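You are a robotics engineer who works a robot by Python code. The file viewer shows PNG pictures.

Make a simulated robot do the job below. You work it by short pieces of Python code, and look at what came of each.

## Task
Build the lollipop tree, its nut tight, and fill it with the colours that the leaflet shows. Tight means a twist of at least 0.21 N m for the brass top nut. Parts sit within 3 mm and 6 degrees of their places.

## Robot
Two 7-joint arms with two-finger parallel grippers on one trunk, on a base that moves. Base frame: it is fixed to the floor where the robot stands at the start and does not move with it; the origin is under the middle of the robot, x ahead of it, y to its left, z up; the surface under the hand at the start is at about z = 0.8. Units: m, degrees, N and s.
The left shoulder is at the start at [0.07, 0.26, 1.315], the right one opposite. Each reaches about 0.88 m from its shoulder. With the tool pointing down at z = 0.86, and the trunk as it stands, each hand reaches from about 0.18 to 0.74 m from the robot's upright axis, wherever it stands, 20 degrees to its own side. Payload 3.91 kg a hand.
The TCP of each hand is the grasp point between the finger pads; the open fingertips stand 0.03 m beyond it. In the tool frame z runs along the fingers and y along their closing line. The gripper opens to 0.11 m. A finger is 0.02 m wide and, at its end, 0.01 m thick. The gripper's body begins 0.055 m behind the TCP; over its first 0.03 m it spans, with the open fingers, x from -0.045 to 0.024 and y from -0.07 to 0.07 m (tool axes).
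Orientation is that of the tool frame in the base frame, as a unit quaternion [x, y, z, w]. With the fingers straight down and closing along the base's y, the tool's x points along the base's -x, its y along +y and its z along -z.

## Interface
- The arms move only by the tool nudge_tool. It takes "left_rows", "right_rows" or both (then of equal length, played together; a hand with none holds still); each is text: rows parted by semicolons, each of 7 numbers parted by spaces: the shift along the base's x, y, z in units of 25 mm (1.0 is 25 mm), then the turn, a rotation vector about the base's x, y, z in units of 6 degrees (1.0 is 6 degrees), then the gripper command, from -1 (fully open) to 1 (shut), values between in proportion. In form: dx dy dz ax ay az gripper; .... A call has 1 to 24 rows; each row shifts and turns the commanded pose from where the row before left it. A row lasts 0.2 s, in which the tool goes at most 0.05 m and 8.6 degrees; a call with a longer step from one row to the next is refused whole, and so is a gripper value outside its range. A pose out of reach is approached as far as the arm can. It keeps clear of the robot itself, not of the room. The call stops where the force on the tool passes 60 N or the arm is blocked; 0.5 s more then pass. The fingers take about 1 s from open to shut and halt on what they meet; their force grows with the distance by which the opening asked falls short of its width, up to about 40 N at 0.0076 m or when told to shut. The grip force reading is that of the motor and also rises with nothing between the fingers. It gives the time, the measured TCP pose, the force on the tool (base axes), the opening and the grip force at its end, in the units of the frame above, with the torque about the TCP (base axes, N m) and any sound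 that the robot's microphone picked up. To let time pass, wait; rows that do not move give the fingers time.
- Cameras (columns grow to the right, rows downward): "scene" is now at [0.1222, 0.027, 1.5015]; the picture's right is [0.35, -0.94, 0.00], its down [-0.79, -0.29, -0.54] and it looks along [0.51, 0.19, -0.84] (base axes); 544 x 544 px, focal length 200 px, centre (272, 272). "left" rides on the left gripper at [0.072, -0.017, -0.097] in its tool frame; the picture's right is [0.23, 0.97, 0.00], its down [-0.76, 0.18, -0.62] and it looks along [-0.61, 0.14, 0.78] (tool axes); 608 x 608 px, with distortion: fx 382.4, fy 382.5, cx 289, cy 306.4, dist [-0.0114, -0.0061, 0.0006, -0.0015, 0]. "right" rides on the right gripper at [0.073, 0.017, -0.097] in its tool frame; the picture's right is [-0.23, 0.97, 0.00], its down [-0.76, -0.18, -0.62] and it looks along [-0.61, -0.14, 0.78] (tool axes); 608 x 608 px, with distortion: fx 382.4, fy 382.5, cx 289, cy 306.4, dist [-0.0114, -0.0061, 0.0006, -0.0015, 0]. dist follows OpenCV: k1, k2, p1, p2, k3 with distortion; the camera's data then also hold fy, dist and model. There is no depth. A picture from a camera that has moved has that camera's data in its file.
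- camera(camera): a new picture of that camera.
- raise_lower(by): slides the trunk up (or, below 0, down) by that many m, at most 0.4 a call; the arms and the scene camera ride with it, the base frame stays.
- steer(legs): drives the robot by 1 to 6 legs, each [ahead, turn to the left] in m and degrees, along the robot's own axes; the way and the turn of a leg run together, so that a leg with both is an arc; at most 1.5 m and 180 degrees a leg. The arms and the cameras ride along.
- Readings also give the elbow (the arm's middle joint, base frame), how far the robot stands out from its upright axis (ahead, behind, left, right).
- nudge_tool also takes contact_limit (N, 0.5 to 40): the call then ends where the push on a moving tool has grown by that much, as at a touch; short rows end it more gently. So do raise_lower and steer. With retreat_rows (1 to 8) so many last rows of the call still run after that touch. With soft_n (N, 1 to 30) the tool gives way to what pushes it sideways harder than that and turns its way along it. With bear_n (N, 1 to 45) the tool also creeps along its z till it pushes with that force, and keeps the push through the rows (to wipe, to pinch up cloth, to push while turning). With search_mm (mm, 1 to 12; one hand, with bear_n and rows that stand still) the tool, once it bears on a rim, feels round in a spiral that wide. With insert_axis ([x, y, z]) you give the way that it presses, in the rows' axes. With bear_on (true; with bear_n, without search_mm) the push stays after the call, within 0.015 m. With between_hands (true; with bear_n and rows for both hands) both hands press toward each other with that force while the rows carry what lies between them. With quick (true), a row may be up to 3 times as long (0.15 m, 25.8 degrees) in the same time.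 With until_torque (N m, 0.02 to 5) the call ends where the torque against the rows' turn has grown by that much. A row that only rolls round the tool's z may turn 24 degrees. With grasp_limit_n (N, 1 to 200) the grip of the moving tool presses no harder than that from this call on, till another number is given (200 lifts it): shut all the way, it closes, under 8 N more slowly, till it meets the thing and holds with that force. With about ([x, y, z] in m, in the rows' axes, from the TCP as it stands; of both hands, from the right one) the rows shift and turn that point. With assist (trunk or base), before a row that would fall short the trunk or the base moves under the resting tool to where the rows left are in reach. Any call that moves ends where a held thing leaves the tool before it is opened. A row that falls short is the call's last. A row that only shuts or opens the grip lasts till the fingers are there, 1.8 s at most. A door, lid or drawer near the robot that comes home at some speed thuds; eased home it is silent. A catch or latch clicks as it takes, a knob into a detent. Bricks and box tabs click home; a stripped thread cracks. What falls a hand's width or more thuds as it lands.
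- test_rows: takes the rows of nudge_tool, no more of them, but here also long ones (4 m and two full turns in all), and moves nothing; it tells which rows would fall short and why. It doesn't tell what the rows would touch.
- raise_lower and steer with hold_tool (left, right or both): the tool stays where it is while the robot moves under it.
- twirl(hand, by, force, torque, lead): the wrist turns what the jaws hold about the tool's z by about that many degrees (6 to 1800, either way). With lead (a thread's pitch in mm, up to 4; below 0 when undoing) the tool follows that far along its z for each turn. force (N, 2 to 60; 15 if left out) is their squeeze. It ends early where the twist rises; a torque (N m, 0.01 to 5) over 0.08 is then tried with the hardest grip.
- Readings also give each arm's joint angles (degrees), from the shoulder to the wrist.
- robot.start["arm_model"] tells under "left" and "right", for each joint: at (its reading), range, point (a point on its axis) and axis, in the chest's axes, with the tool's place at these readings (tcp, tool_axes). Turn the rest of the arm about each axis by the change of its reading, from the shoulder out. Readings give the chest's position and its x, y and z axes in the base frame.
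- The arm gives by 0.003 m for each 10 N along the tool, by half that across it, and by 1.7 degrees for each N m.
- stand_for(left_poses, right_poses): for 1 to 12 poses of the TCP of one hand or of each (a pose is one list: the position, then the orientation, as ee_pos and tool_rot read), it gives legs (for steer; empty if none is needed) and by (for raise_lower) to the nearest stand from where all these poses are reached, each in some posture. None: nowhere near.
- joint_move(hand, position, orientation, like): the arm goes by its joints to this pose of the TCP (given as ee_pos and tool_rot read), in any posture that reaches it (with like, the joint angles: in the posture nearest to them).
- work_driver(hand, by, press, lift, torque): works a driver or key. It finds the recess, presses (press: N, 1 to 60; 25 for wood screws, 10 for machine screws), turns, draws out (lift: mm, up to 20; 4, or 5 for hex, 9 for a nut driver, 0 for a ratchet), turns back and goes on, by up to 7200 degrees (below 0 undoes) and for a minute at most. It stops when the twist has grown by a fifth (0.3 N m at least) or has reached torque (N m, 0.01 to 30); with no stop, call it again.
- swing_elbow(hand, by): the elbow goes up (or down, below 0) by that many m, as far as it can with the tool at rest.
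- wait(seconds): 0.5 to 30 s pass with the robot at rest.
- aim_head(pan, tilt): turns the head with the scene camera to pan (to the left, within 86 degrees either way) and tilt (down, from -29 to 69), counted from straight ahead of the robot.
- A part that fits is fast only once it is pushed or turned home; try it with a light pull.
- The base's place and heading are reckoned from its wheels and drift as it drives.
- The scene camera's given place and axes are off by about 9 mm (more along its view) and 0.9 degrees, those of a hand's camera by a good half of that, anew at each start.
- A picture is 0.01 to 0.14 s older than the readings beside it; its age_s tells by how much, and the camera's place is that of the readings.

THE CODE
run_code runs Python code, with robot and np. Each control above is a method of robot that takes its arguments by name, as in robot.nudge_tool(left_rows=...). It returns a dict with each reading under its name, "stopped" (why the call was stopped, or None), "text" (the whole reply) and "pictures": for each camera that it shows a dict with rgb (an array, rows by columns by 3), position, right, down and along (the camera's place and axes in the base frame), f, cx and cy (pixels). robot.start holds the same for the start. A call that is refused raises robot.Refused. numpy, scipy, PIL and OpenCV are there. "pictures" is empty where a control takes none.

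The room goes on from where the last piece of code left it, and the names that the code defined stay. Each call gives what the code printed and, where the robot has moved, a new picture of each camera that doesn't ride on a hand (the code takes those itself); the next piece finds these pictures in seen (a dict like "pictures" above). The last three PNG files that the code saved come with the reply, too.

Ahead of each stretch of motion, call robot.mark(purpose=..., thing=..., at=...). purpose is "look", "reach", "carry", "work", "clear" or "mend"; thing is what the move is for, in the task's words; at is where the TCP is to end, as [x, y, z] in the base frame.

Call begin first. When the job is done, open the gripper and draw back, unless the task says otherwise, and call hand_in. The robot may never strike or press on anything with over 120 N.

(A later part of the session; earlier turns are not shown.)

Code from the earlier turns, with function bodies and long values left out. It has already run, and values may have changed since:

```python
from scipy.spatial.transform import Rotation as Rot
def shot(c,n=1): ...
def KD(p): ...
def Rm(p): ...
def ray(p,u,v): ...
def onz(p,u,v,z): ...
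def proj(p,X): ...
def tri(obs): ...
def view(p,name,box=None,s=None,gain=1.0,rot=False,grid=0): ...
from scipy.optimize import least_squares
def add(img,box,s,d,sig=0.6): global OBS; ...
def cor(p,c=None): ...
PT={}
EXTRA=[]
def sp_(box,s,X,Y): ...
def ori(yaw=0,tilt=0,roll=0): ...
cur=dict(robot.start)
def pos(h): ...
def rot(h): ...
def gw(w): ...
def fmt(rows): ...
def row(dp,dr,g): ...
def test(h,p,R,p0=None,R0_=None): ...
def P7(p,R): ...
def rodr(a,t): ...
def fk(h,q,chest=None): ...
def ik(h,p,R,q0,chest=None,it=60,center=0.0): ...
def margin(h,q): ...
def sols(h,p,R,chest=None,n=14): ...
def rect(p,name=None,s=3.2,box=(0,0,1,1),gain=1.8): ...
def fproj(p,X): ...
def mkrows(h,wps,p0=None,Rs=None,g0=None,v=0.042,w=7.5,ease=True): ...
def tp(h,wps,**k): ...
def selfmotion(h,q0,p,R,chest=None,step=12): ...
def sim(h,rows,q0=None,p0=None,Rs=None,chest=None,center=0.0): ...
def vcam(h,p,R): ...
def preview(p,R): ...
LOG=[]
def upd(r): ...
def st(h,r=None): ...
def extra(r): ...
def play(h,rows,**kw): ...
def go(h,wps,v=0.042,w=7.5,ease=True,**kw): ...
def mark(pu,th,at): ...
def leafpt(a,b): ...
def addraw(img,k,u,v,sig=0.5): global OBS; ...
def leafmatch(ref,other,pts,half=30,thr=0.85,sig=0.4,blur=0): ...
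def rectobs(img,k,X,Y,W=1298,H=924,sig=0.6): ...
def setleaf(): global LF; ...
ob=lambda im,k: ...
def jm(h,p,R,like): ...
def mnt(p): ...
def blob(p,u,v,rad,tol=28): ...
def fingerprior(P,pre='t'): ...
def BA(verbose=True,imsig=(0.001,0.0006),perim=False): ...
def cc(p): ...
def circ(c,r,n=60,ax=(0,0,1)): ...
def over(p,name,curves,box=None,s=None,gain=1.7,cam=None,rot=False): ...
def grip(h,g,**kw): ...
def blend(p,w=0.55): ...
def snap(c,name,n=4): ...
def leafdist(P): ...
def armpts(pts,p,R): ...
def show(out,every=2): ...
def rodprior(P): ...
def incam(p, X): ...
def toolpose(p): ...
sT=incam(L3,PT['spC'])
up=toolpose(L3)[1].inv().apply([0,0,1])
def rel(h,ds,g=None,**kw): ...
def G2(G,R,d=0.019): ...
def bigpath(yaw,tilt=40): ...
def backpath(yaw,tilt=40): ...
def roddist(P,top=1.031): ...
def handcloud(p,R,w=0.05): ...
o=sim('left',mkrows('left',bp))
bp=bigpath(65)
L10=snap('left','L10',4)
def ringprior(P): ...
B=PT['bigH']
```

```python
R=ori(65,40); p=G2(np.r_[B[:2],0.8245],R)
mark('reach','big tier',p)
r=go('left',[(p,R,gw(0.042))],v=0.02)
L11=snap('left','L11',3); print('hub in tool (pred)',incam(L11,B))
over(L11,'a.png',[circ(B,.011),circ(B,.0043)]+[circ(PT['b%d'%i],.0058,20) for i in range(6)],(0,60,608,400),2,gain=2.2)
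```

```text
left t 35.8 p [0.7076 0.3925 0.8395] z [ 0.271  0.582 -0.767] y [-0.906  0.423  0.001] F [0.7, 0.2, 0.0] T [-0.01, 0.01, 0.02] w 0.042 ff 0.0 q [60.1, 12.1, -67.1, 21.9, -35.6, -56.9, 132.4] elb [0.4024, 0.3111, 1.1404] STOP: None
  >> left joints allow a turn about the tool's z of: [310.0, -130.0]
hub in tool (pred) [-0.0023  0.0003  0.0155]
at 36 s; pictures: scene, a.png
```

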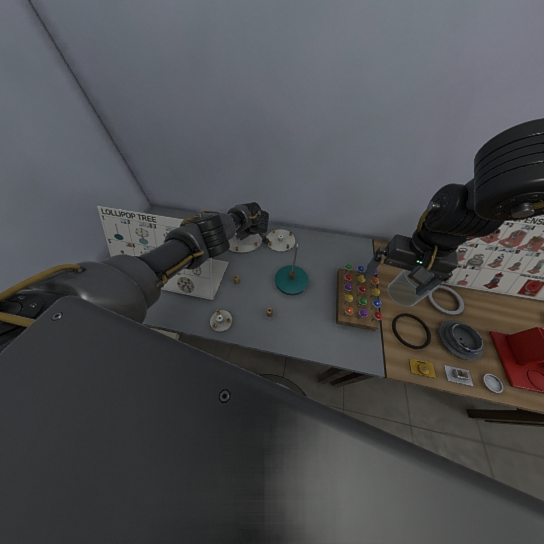

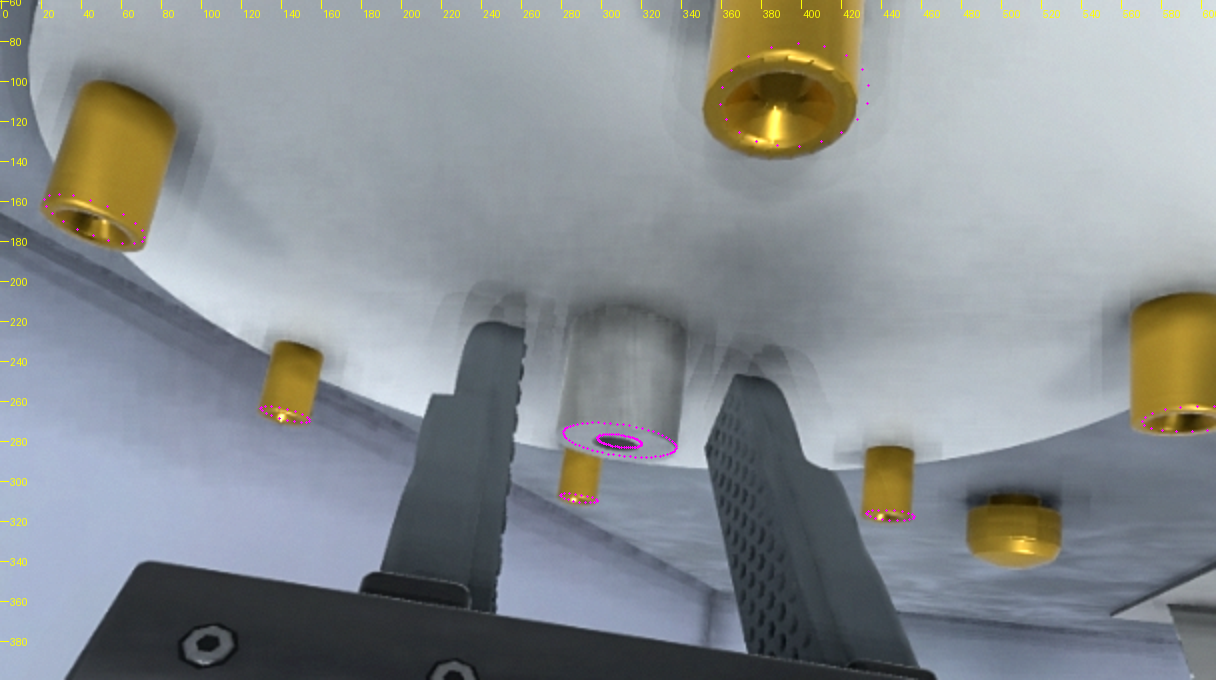

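```python
r=grip('left',1,grasp_limit_n=200)
def backpath(yaw,tilt=40):
    R=ori(yaw,tilt)
    return [(G2(np.r_[B[:2],0.8245]+[-0.004,-0.008,0.045],R),R),(G2((0.69,0.335,0.945),ori(yaw-35,tilt)),ori(yaw-35,tilt)),(G2((0.655,0.26,1.055),ori(yaw-75,tilt)),ori(yaw-75,tilt)),(G2((0.605,0.17,1.085),ori(yaw-105,tilt)),ori(yaw-105,tilt)),(G2((0.5639,0.1053,1.075),ori(yaw-120,tilt)),ori(yaw-120,tilt))]
bk=backpath(65); o=sim('left',mkrows('left',bk))
for q,e,pts,p,R in o[::2]:
    G=p+R.apply([0,0,0.019]); D=np.vstack([circ(G-[0,0,0.0245],rr) for rr in(0.001,0.02,0.04,0.06,0.08,0.102)]); A,Hn=armpts(pts,p,R)
    print(G.round(3),'disc-rod %.3f disc-leaf %.3f arm-leaf %.3f hand-leaf %.3f'%(roddist(D).min(),leafdist(D).min(),leafdist(A).min(),leafdist(Hn).min()),round(e,4))
print(tp('left',bk))
mark('carry','big tier',G2((0.5639,0.1053,0.882),ori(-55,40)))
r=go('left',bk[:1],v=0.02)
L12=snap('left','L12',3); view(L12,'a.png',(0,60,608,400),2,2.2,grid=20)
```

```text
left t 36.6 p [0.7074 0.3916 0.8395] z [ 0.271  0.582 -0.767] y [-0.906  0.423  0.001] F [-2.0, -0.5, 1.8] T [-0.09, 0.03, -0.01] w 0.0233 ff 40.2 q [60.1, 12.0, -67.0, 21.8, -35.5, -56.9, 132.3] elb [0.402, 0.3108, 1.1447] STOP: None
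  >> left joints allow a turn about the tool's z of: [310.0, -130.0]
[0.711 0.399 0.844] disc-rod 0.227 disc-leaf 0.208 arm-leaf 0.077 hand-leaf 0.148 0.0
[0.704 0.379 0.89 ] disc-rod 0.205 disc-leaf 0.179 arm-leaf 0.078 hand-leaf 0.119 0.0
[0.696 0.354 0.921] disc-rod 0.180 disc-leaf 0.158 arm-leaf 0.090 hand-leaf 0.096 0.0
[0.687 0.329 0.954] disc-rod 0.154 disc-leaf 0.138 arm-leaf 0.114 hand-leaf 0.074 0.0
[0.675 0.303 0.993] disc-rod 0.125 disc-leaf 0.117 arm-leaf 0.132 hand-leaf 0.064 0.0
[0.663 0.276 1.032] disc-rod 0.095 disc-leaf 0.102 arm-leaf 0.143 hand-leaf 0.065 0.0
[0.645 0.242 1.061] disc-rod 0.058 disc-leaf 0.099 arm-leaf 0.161 hand-leaf 0.066 0.0
[0.622 0.2   1.075] disc-rod 0.022 disc-leaf 0.115 arm-leaf 0.184 hand-leaf 0.082 0.0
[0.593 0.151 1.082] disc-rod 0.027 disc-leaf 0.146 arm-leaf 0.203 hand-leaf 0.107 0.0
[0.564 0.105 1.075] disc-rod 0.020 disc-leaf 0.183 arm-leaf 0.191 hand-leaf 0.136 0.0001
(19, 'every row is in reach')
left t 37.8 p [0.7035 0.3851 0.8831] z [ 0.27   0.579 -0.769] y [-0.905  0.425  0.002] F [-0.1, -0.4, -3.6] T [-0.07, 0.05, -0.02] w 0.0232 ff 39.8 q [62.0, 17.2, -64.3, 35.9, -51.6, -64.8, 145.2] elb [0.4024, 0.3472, 1.1561] STOP: None
  >> left joints allow a turn about the tool's z of: [360.0, -270.0]
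at 38 s; pictures: scene, a.png
```

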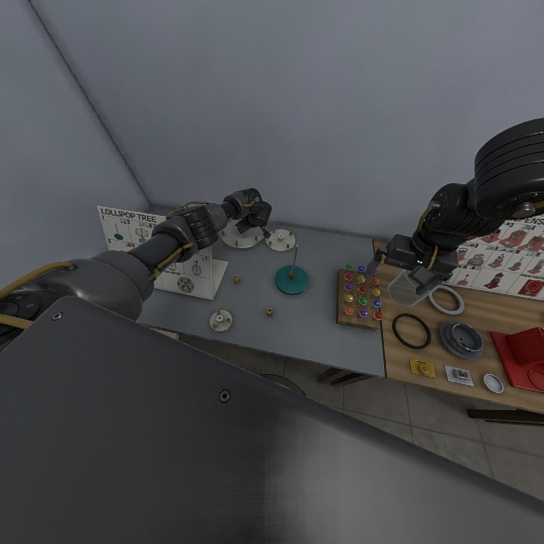

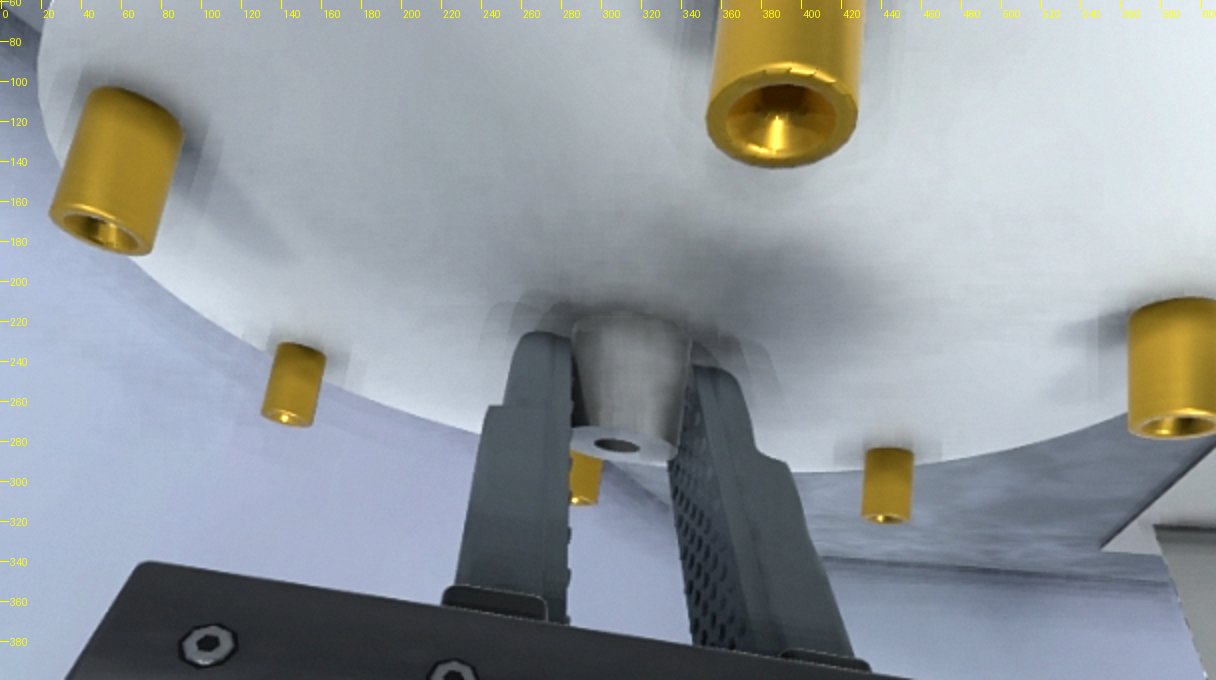

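```python
bk=backpath(65)[1:]
bk[1]=(bk[1][0]+[0,0,0.01],bk[1][1]); bk[2]=(bk[2][0]+[0,0,0.005],bk[2][1]); bk[3]=(bk[3][0]-[0,0,0.003],bk[3][1])
r=go('left',bk,v=0.035,w=6.5)
L13=snap('left','L13',4); view(L13,'a.png',(0,70,310,330),5,2.0,grid=10); view(L13,'b.png',(298,70,608,330),5,2.0,grid=10)
```

```text
left t 42.5 p [0.557  0.1149 1.0869] z [ 0.368 -0.529 -0.765] y [ 0.82   0.573 -0.001] F [0.7, 0.2, -3.1] T [0.01, 0.01, 0.01] w 0.0232 ff 40.1 q [70.2, 36.5, -64.0, 111.8, -68.3, -19.1, 97.8] elb [0.3798, 0.4616, 1.2242] STOP: None
  >> left joints allow a turn about the tool's z of: [270.0, -70.0]
at 42 s; pictures: scene, a.png, b.png
```

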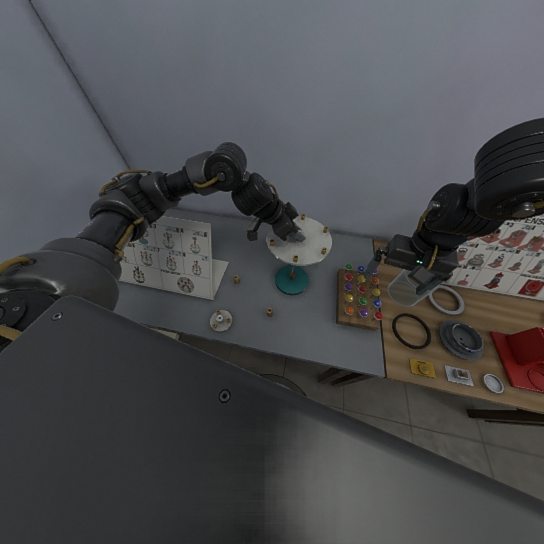

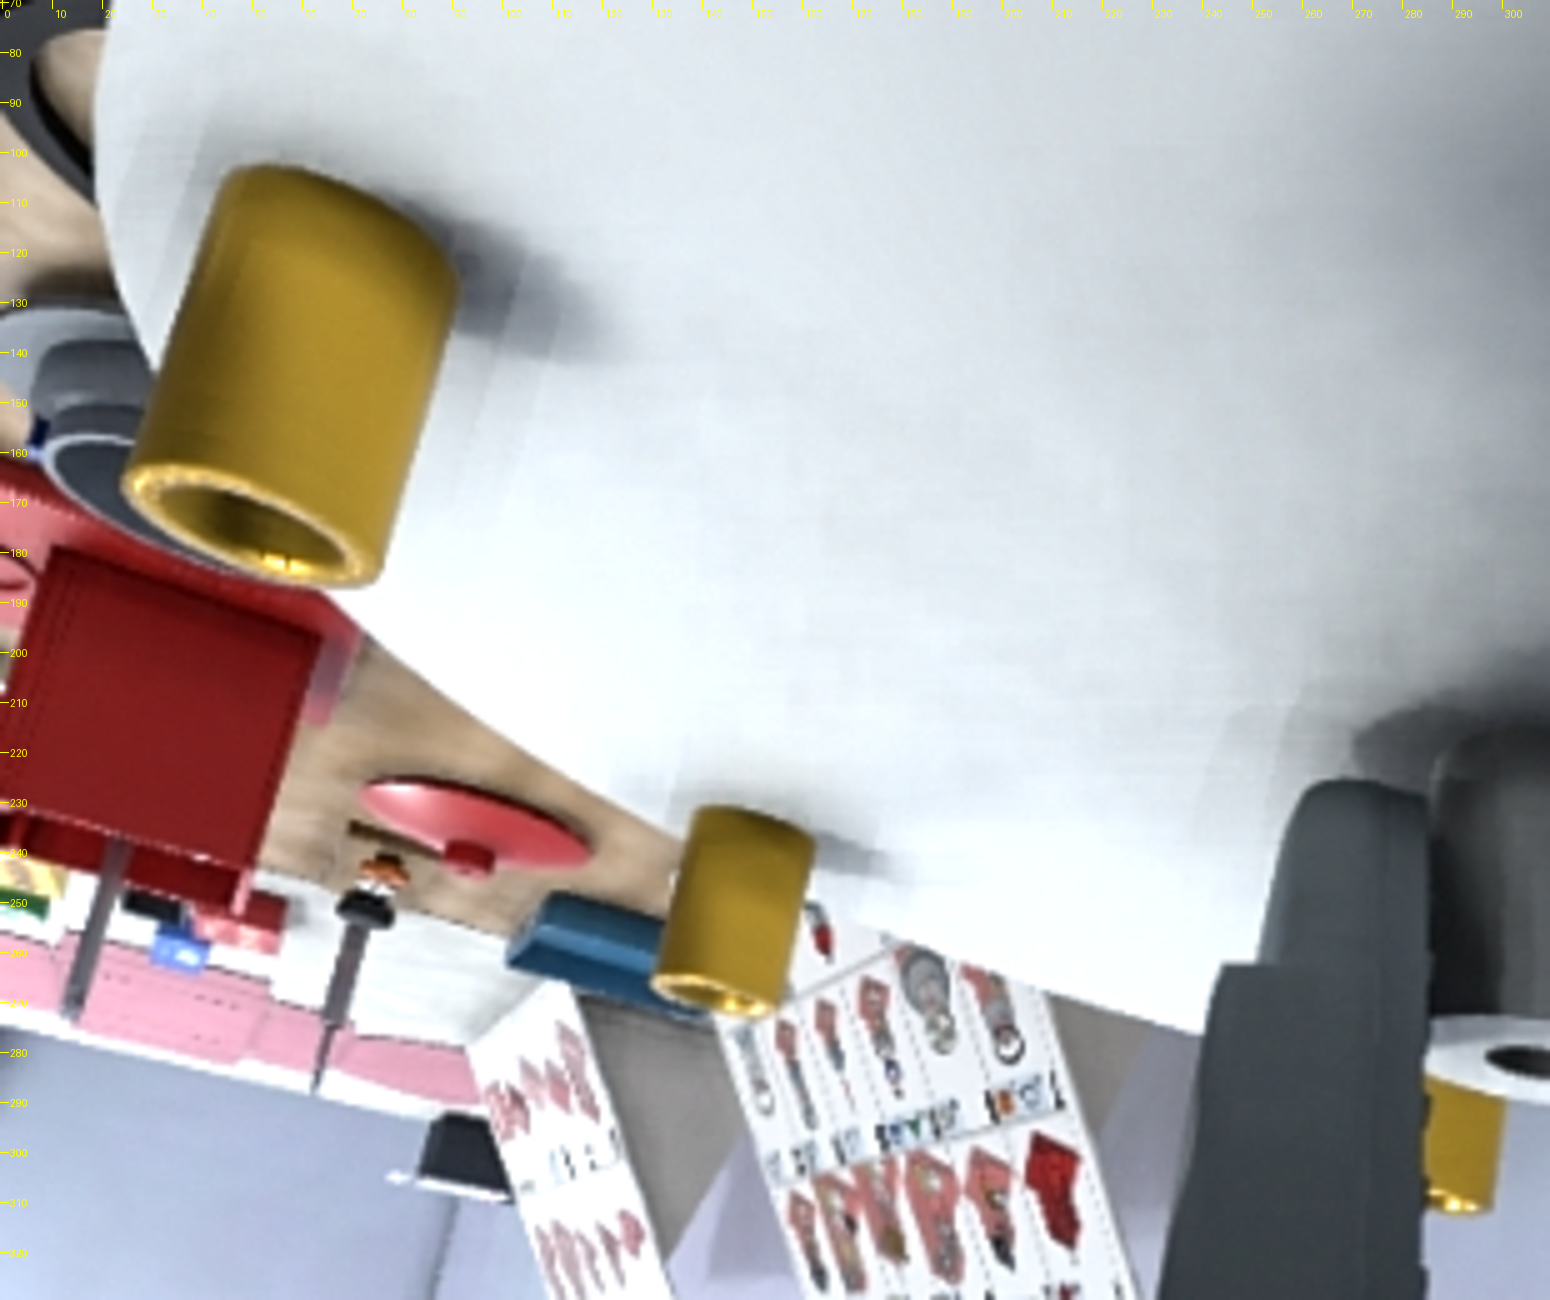

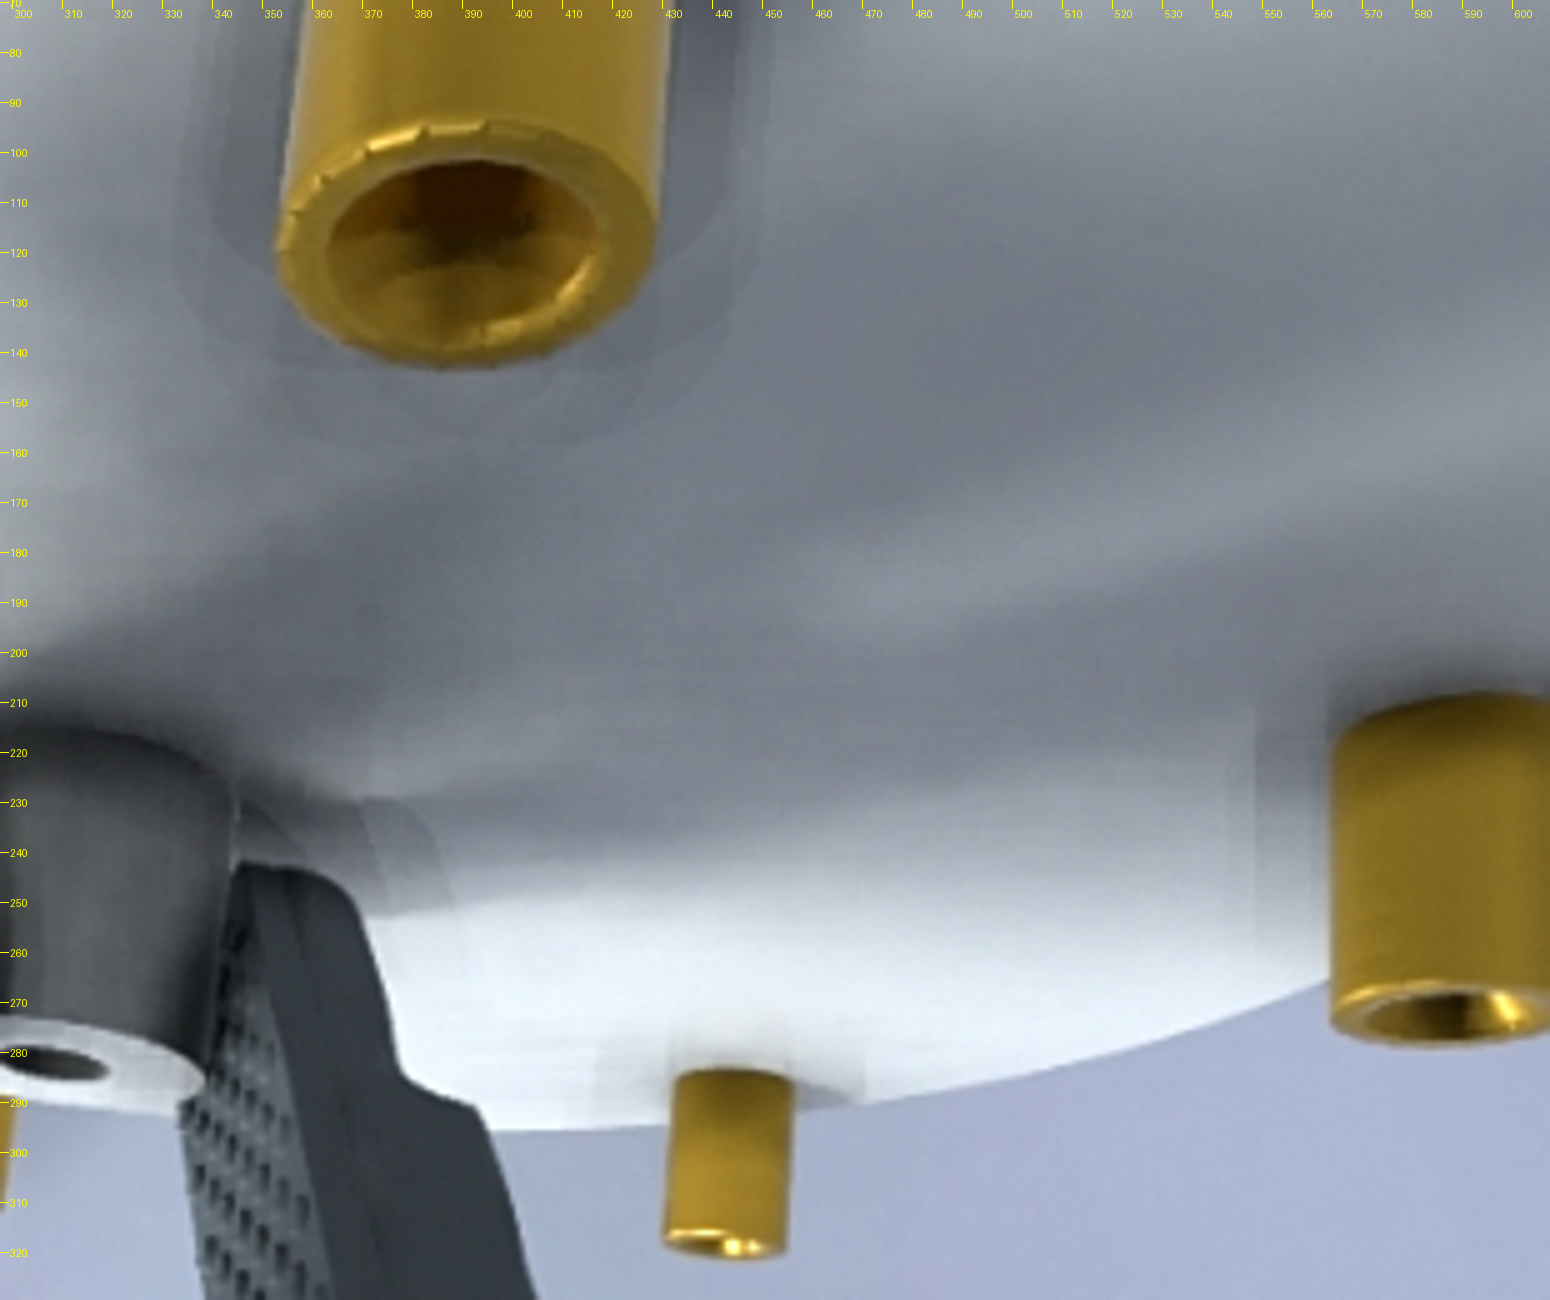

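```python
def discfit(cam,obs,hub,rad,n,c0,a0,dzs=-0.0051):
    def model(x):
        Rr=Rot.from_rotvec([x[3],x[4],0]); pts=[x[:3]+Rr.apply([rad*np.cos(x[5]+2*np.pi*i/n),rad*np.sin(x[5]+2*np.pi*i/n),dzs]) for i in obs]
        return np.array(pts+[x[:3]]),Rr
    uv=np.array(list(obs.values())+[hub])
    s=least_squares(lambda x:(fproj(cam,model(x)[0])-uv).ravel(),np.r_[c0,0,0,np.radians(a0)],x_scale=0.001)
    print('hub top',s.x[:3],'tilt',np.degrees(s.x[3:5]).round(2),'angle',np.degrees(s.x[5]).round(2),'res',s.fun.round(1))
    return s.x[:3],model(s.x)[1].apply([0,0,1]),np.degrees(s.x[5])
A_=lambda X,Y:sp_((0,70),5,X,Y); B_=lambda X,Y:sp_((298,70),5,X,Y)
obs={0:B_(1447,1014),1:B_(467,250),2:A_(251,526),3:A_(714,997),5:B_(725,1246)}
hubT,ax,ang=discfit(cc(L13),obs,B_(52,1062),0.08965,6,(0.564,0.105,1.077),189.35-120)
bot=hubT-ax*0.029; print('bottom',bot,'rodT',PT['rodT'])
# rod position as felt with the spacer
felt=[np.array(l['left_ee_pos'])+Rot.from_quat(l['left_tool_rot']).apply(sT-0.017*up) for l in LOG if l.get('clock') in (27.7,29.0,29.8)]; print(np.array(felt))
print('hub in tool',incam(L13,hubT))
```

```text
hub top [0.5646 0.1032 1.0772] tilt [-0.27 -0.  ] angle 69.23 res [ 0.7 -0.2 -0.2  0.1  0.3 -0.  -0.1 -0.1 -0.9 -0.1 -0.1  0.3]
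bottom [0.5646 0.1031 1.0482] rodT [0.5639 0.1053 1.0305]
[[0.5647 0.1051 0.8502]
 [0.5637 0.1045 0.8406]
 [0.5638 0.1047 0.8404]]
hub in tool [-0.0042  0.0002  0.0167]
at 42 s; pictures: none, as the robot has not moved
```

```python
ROD=np.array([0.5640,0.1050]); d=ROD-bot[:2]
r=rel('left',[(d[0],d[1],-0.007),(0,0,-0.008),(0,0,-0.015),(0,0,-0.02)],contact_limit=4)
L14=snap('left','L14',2); view(L14,'a.png',(230,180,400,380),5,2,grid=10)
```

```text
left t 44.1 p [0.5572 0.1164 1.0689] z [ 0.369 -0.527 -0.765] y [0.819 0.573 0.001] F [-0.1, -0.2, -3.6] T [0.05, 0.02, -0.01] w 0.0232 ff 40.5 q [67.7, 36.9, -64.3, 111.1, -66.3, -20.4, 95.0] elb [0.3713, 0.4631, 1.2096] STOP: stopped in row 3 (left hand): the force on the tool changed by as much as was asked; the commanded pose now lies on the row's line, as far along as the tool got
  >> left joints allow a turn about the tool's z of: [270.0, -80.0] | stopped in row 3 (left hand): the force on the tool changed by as much as was asked; the commanded pose now lies on the row's line, as far along as the tool got
at 44 s; pictures: scene, a.png
```

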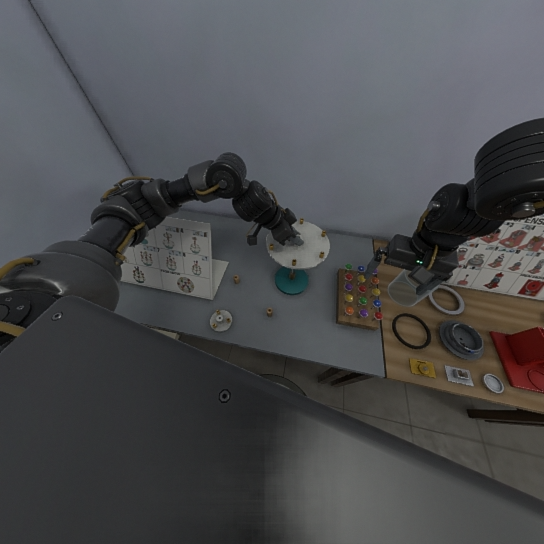

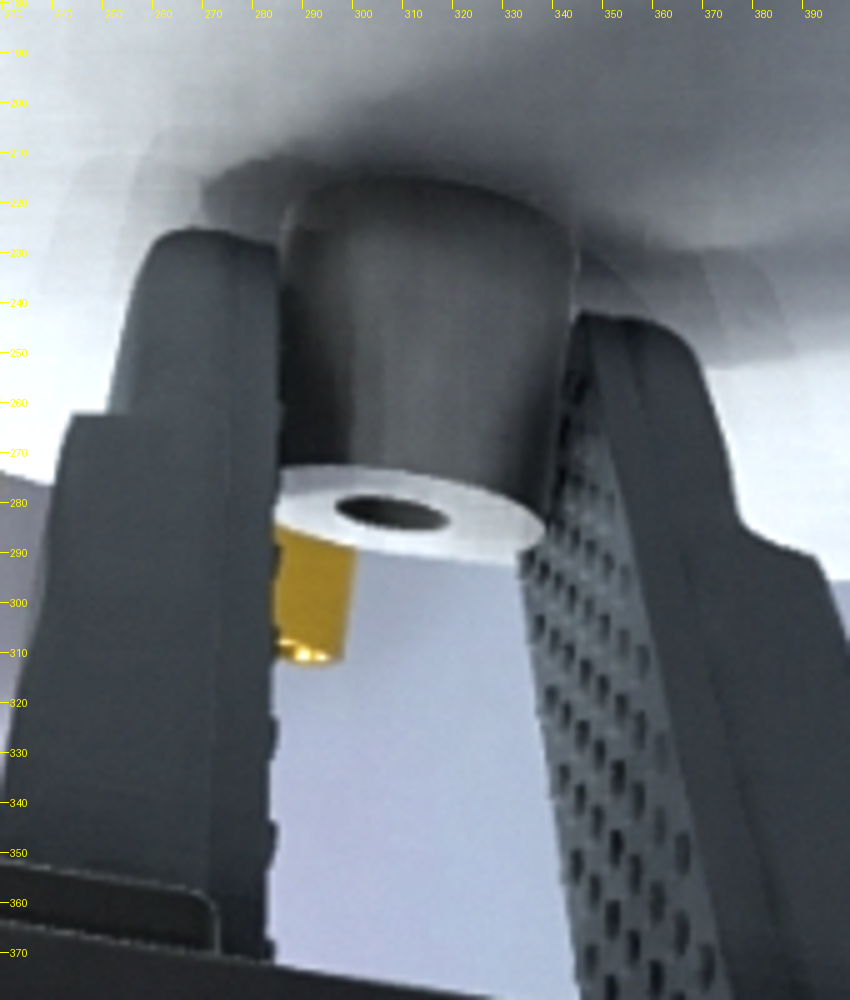

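```python
p_before=pos('left')
mark('work','big tier',pos('left')-[0,0,0.08])
r=rel('left',[(0,0,0)]*2,bear_n=6,search_mm=3,insert_axis=[0,0,-1])
print(pos('left')-p_before)
L15=snap('left','L15',2); view(L15,'a.png',(0,60,608,400),2,2,grid=20)
```

```text
left t 56.4 p [0.5551 0.1153 0.99  ] z [ 0.369 -0.531 -0.763] y [ 0.82   0.572 -0.002] F [-1.5, 0.8, -3.5] T [0.04, 0.06, -0.02] w 0.0232 ff 40.1 q [57.7, 36.9, -65.9, 105.5, -56.1, -24.1, 81.8] elb [0.3479, 0.464, 1.1609] STOP: None
  >> left joints allow a turn about the tool's z of: [270.0, -100.0]
[-0.0021 -0.0011 -0.0789]
at 56 s; pictures: scene, a.png
```

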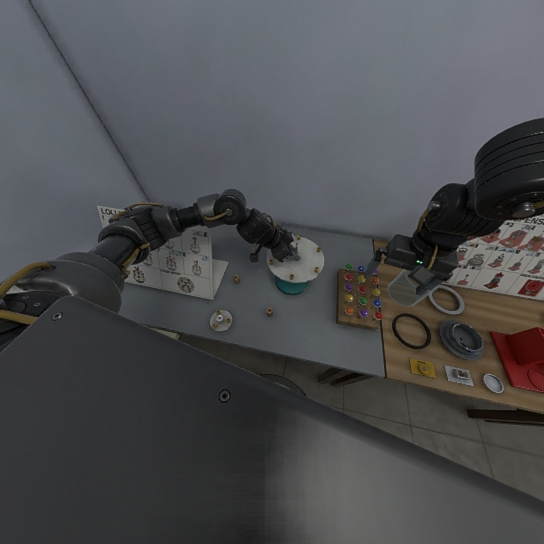

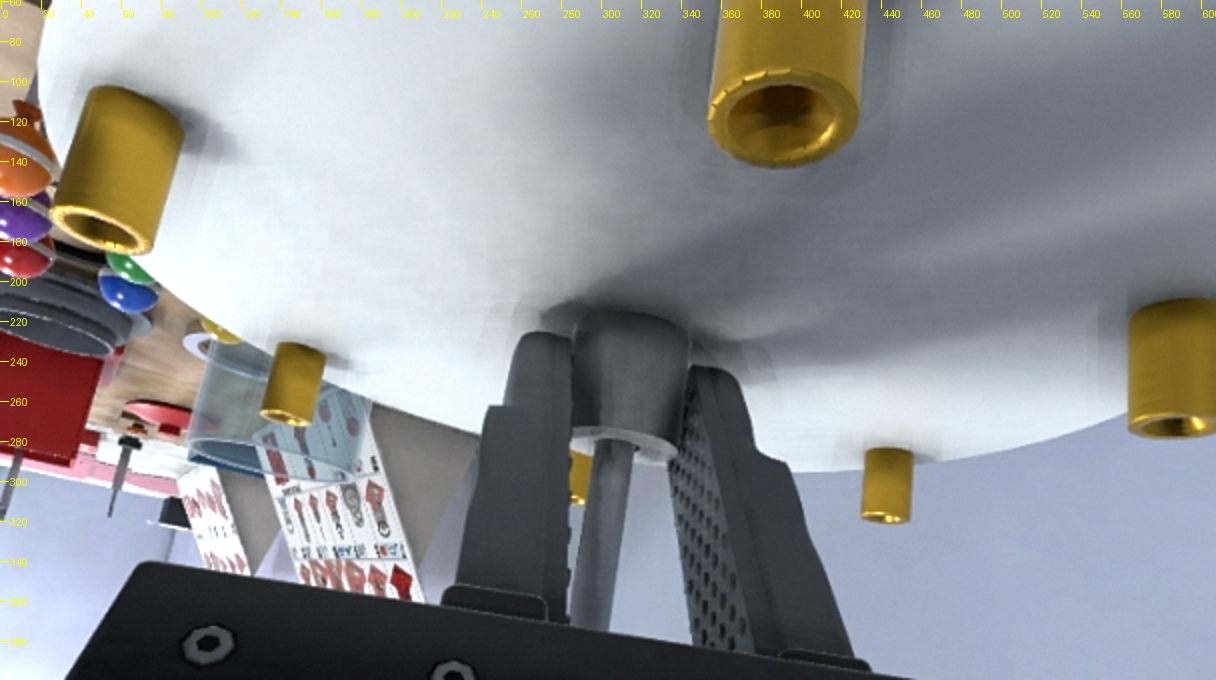

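```python
mark('carry','big tier',(0.555,0.1155,0.896))
r=rel('left',[(-0.0003,0.0002,-0.008)]+[(0,0,-0.019)]*4)
r=rel('left',[(0,0,-0.008),(0,0,-0.009)],contact_limit=6)
L16=snap('left','L16',2); view(L16,'a.png',(0,60,608,400),2,2,grid=20)
pp,RR=toolpose(L16); hb=incam(L13,hubT); print('hub top now',pp+RR.apply(hb))
```

```text
left t 57.7 p [0.5566 0.1177 0.9031] z [ 0.371 -0.533 -0.761] y [ 0.818  0.575 -0.004] F [-0.6, 0.9, -3.5] T [0.06, 0.04, 0.01] w 0.0232 ff 39.8 q [48.8, 35.1, -67.8, 96.5, -44.4, -24.1, 67.1] elb [0.3228, 0.4534, 1.112] STOP: None
  >> left joints allow a turn about the tool's z of: [270.0, -120.0]
left t 58.9 p [0.5563 0.1166 0.8963] z [ 0.369 -0.532 -0.762] y [ 0.819  0.573 -0.004] F [-1.1, -0.8, -3.0] T [0.07, 0.03, 0.03] w 0.0232 ff 39.7 q [48.1, 34.8, -67.8, 95.5, -43.6, -23.9, 65.9] elb [0.3192, 0.4538, 1.11] STOP: stopped in row 2 (left hand): the force on the tool changed by as much as was asked; the commanded pose now lies on the row's line, as far along as the tool got
  >> left joints allow a turn about the tool's z of: [270.0, -130.0] | stopped in row 2 (left hand): the force on the tool changed by as much as was asked; the commanded pose now lies on the row's line, as far along as the tool got
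hub top now [0.5639 0.1049 0.8865]
at 59 s; pictures: scene, a.png
```

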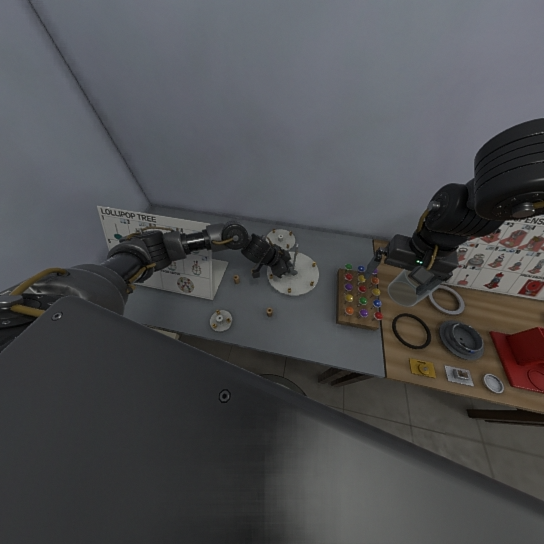

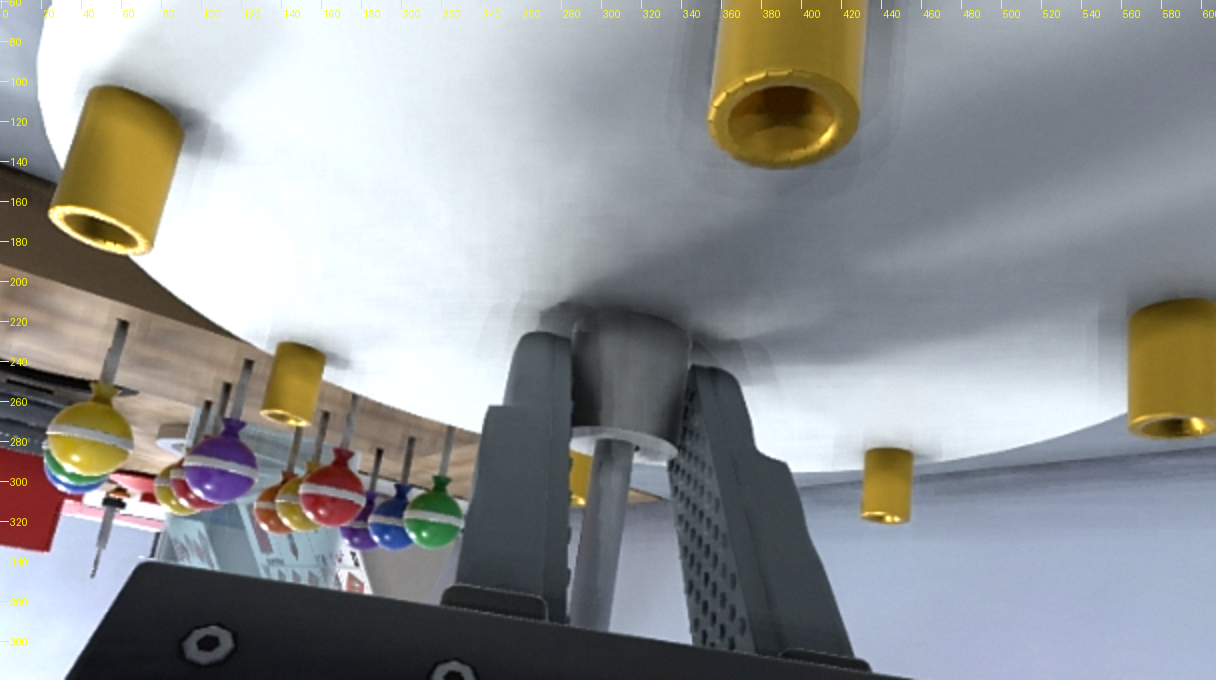

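```python
R=ori(-55,40); pB=G2(np.r_[PT['spB'][:2],0.823],R,0.018)
w=[(pos('left')-rot('left').apply([0,0,0.055]),None),((0.43,0.17,0.94),R),(pB-R.apply([0,0,0.055])+[0,0,0.012],R)]
t=tp('left',w+[(pB,R)]); print(t); show(sim('left',mkrows('left',w+[(pB,R)])),2)
if 'every row' in t[1]:
    mark('clear','big tier',w[0][0]); grip('left',gw(0.05))
    mark('reach','spacer',pB); go('left',w)
    L17=snap('left','L17',4); over(L17,'a.png',[circ(PT['spB'],.011),circ(PT['spB']-[0,0,.034],.011)],(0,0,608,400),2)
    view(L17,'b.png',(250,100,370,240),8,1.7,grid=10)
```

```text
(9, 'every row is in reach')
1 [0.549 0.127 0.911] [ 49.  37. -67.  99. -45. -24.  68.] elb [0.32 0.47 1.12] err 0.000 leaf: arm axis 0.100 hand 0.128
3 [0.495 0.155 0.939] [ 47.  45. -66. 114. -48. -27.  75.] elb [0.29 0.51 1.13] err 0.000 leaf: arm axis 0.127 hand 0.083
5 [0.421 0.171 0.933] [ 40.  52. -67. 126. -44. -34.  75.] elb [0.24 0.54 1.13] err 0.000 leaf: arm axis 0.167 hand 0.089
7 [0.366 0.171 0.886] [ 26.  53. -68. 127. -30. -38.  60.] elb [0.19 0.55 1.1 ] err 0.000 leaf: arm axis 0.183 hand 0.104
9 [0.385 0.145 0.837] [ 24.  46. -69. 117. -25. -37.  52.] elb [0.2  0.51 1.07] err 0.000 leaf: arm axis 0.159 hand 0.095
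left t 59.8 p [0.5566 0.1146 0.8972] z [ 0.37  -0.531 -0.763] y [ 0.819  0.574 -0.002] F [0.4, -0.3, 0.9] T [0.02, 0.03, 0.04] w 0.0498 ff 0.1 q [48.1, 34.7, -67.8, 95.5, -43.5, -24.0, 65.9] elb [0.3222, 0.4525, 1.1075] STOP: None
  >> left joints allow a turn about the tool's z of: [270.0, -130.0]
left t 61.6 p [0.3623 0.1748 0.8906] z [ 0.364 -0.527 -0.768] y [0.824 0.566 0.002] F [-0.2, -0.3, 0.3] T [0.01, -0.02, -0.05] w 0.0498 ff 0.1 q [26.7, 54.5, -67.7, 128.1, -29.9, -38.1, 60.6] elb [0.191, 0.552, 1.1078] STOP: None
  >> left joints allow a turn about the tool's z of: [230.0, -110.0]
at 62 s; pictures: scene, a.png, b.png
```

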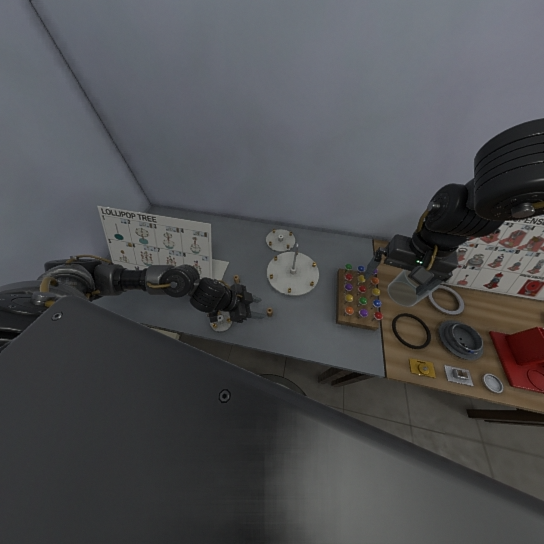

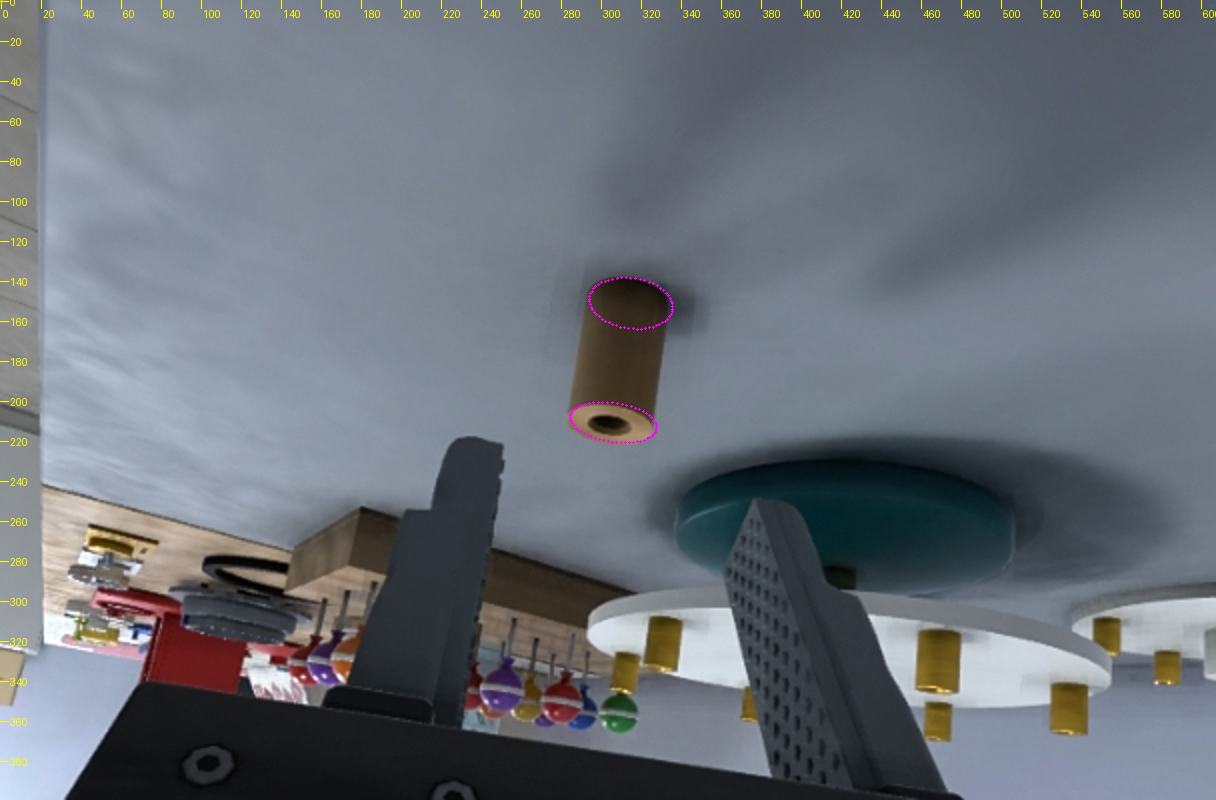

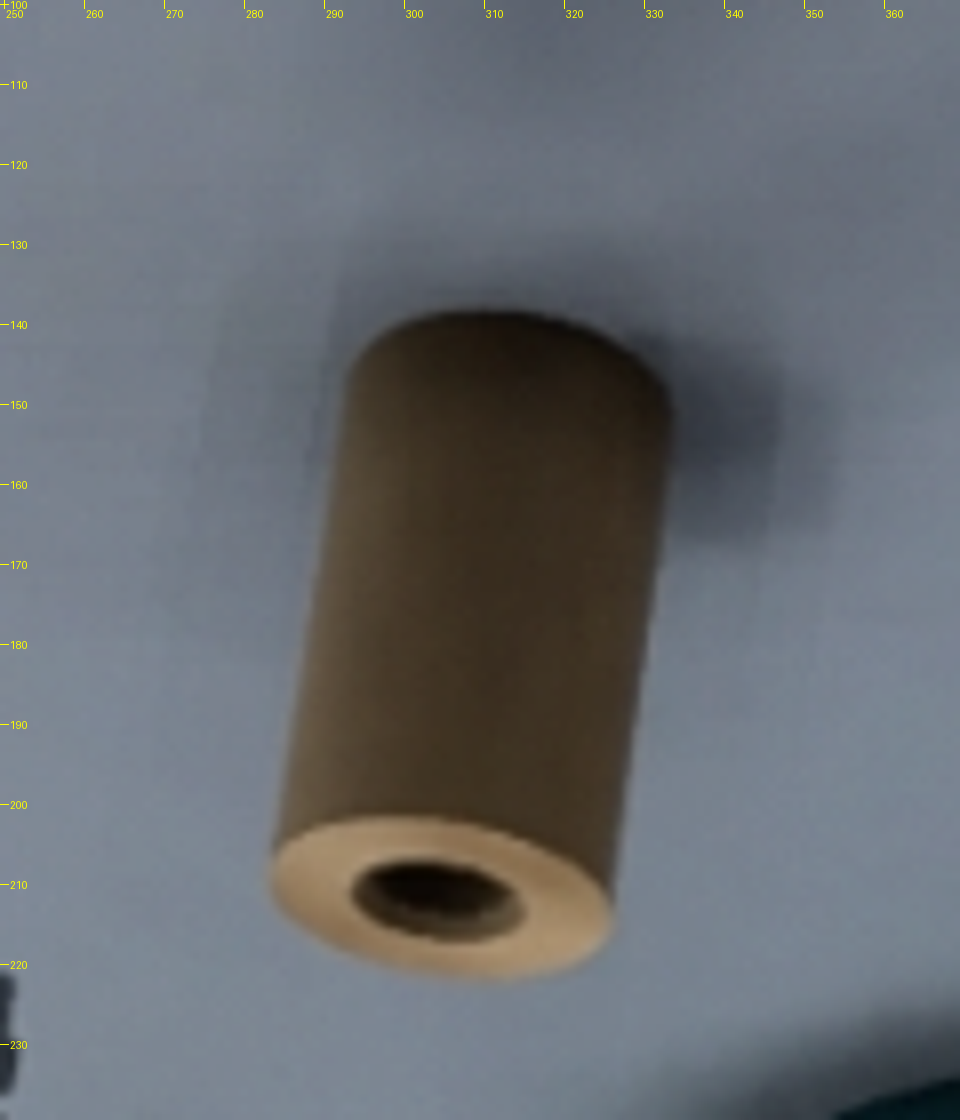

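```python
add('L17',(250,100),8,{'spB':(439,901)},0.4)
mark('reach','spacer',pB)
go('left',[(pB+[-0.0005,-0.0003,0],R,gw(0.042))],v=0.022)
L18=snap('left','L18',3)
grip('left',1,grasp_limit_n=25)
pT=G2(np.r_[ROD,1.0305+0.023+0.012],R,0.018)
w=[(pB+[0,0,0.06],R),((0.44,0.135,0.99),R),((0.50,0.125,1.075),R),(pT,R)]
t=tp('left',w); print(t)
if 'every row' in t[1] and 0.019<cur['left_grip_width']<0.024:
    mark('carry','spacer',G2(np.r_[ROD,0.9095],R,0.018)); go('left',w,v=0.038)
    L19=snap('left','L19',4); view(L18,'a.png',(260,150,380,330),7,2,grid=10); view(L19,'b.png',(260,150,380,330),7,1.7,grid=10)
```

```text
left t 63.1 p [0.3848 0.1451 0.8381] z [ 0.375 -0.524 -0.765] y [ 0.813  0.583 -0.001] F [-1.1, -0.2, 0.6] T [0.01, -0.01, -0.03] w 0.0459 ff 0.1 q [23.8, 46.1, -68.2, 116.7, -24.6, -37.2, 52.5] elb [0.1963, 0.5113, 1.0622] STOP: None
  >> left joints allow a turn about the tool's z of: [230.0, -120.0]
left t 64.4 p [0.3847 0.1452 0.8385] z [ 0.374 -0.523 -0.766] y [ 0.813  0.583 -0.002] F [0.6, 0.9, 0.9] T [0.02, -0.01, 0.04] w 0.0196 ff 22.8 q [23.8, 46.1, -68.1, 116.7, -24.7, -37.1, 52.6] elb [0.1963, 0.5113, 1.0622] STOP: None
  >> left joints allow a turn about the tool's z of: [230.0, -120.0]
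(9, 'every row is in reach')
left t 66.9 p [0.558  0.1141 1.0781] z [ 0.368 -0.529 -0.765] y [ 0.82   0.573 -0.001] F [-0.6, 0.2, 0.2] T [0.0, -0.02, -0.02] w 0.0195 ff 22.3 q [69.1, 36.6, -64.3, 110.7, -67.1, -19.4, 95.8] elb [0.3731, 0.4621, 1.217] STOP: None
  >> left joints allow a turn about the tool's z of: [270.0, -80.0]
at 67 s; pictures: scene, a.png, b.png
```

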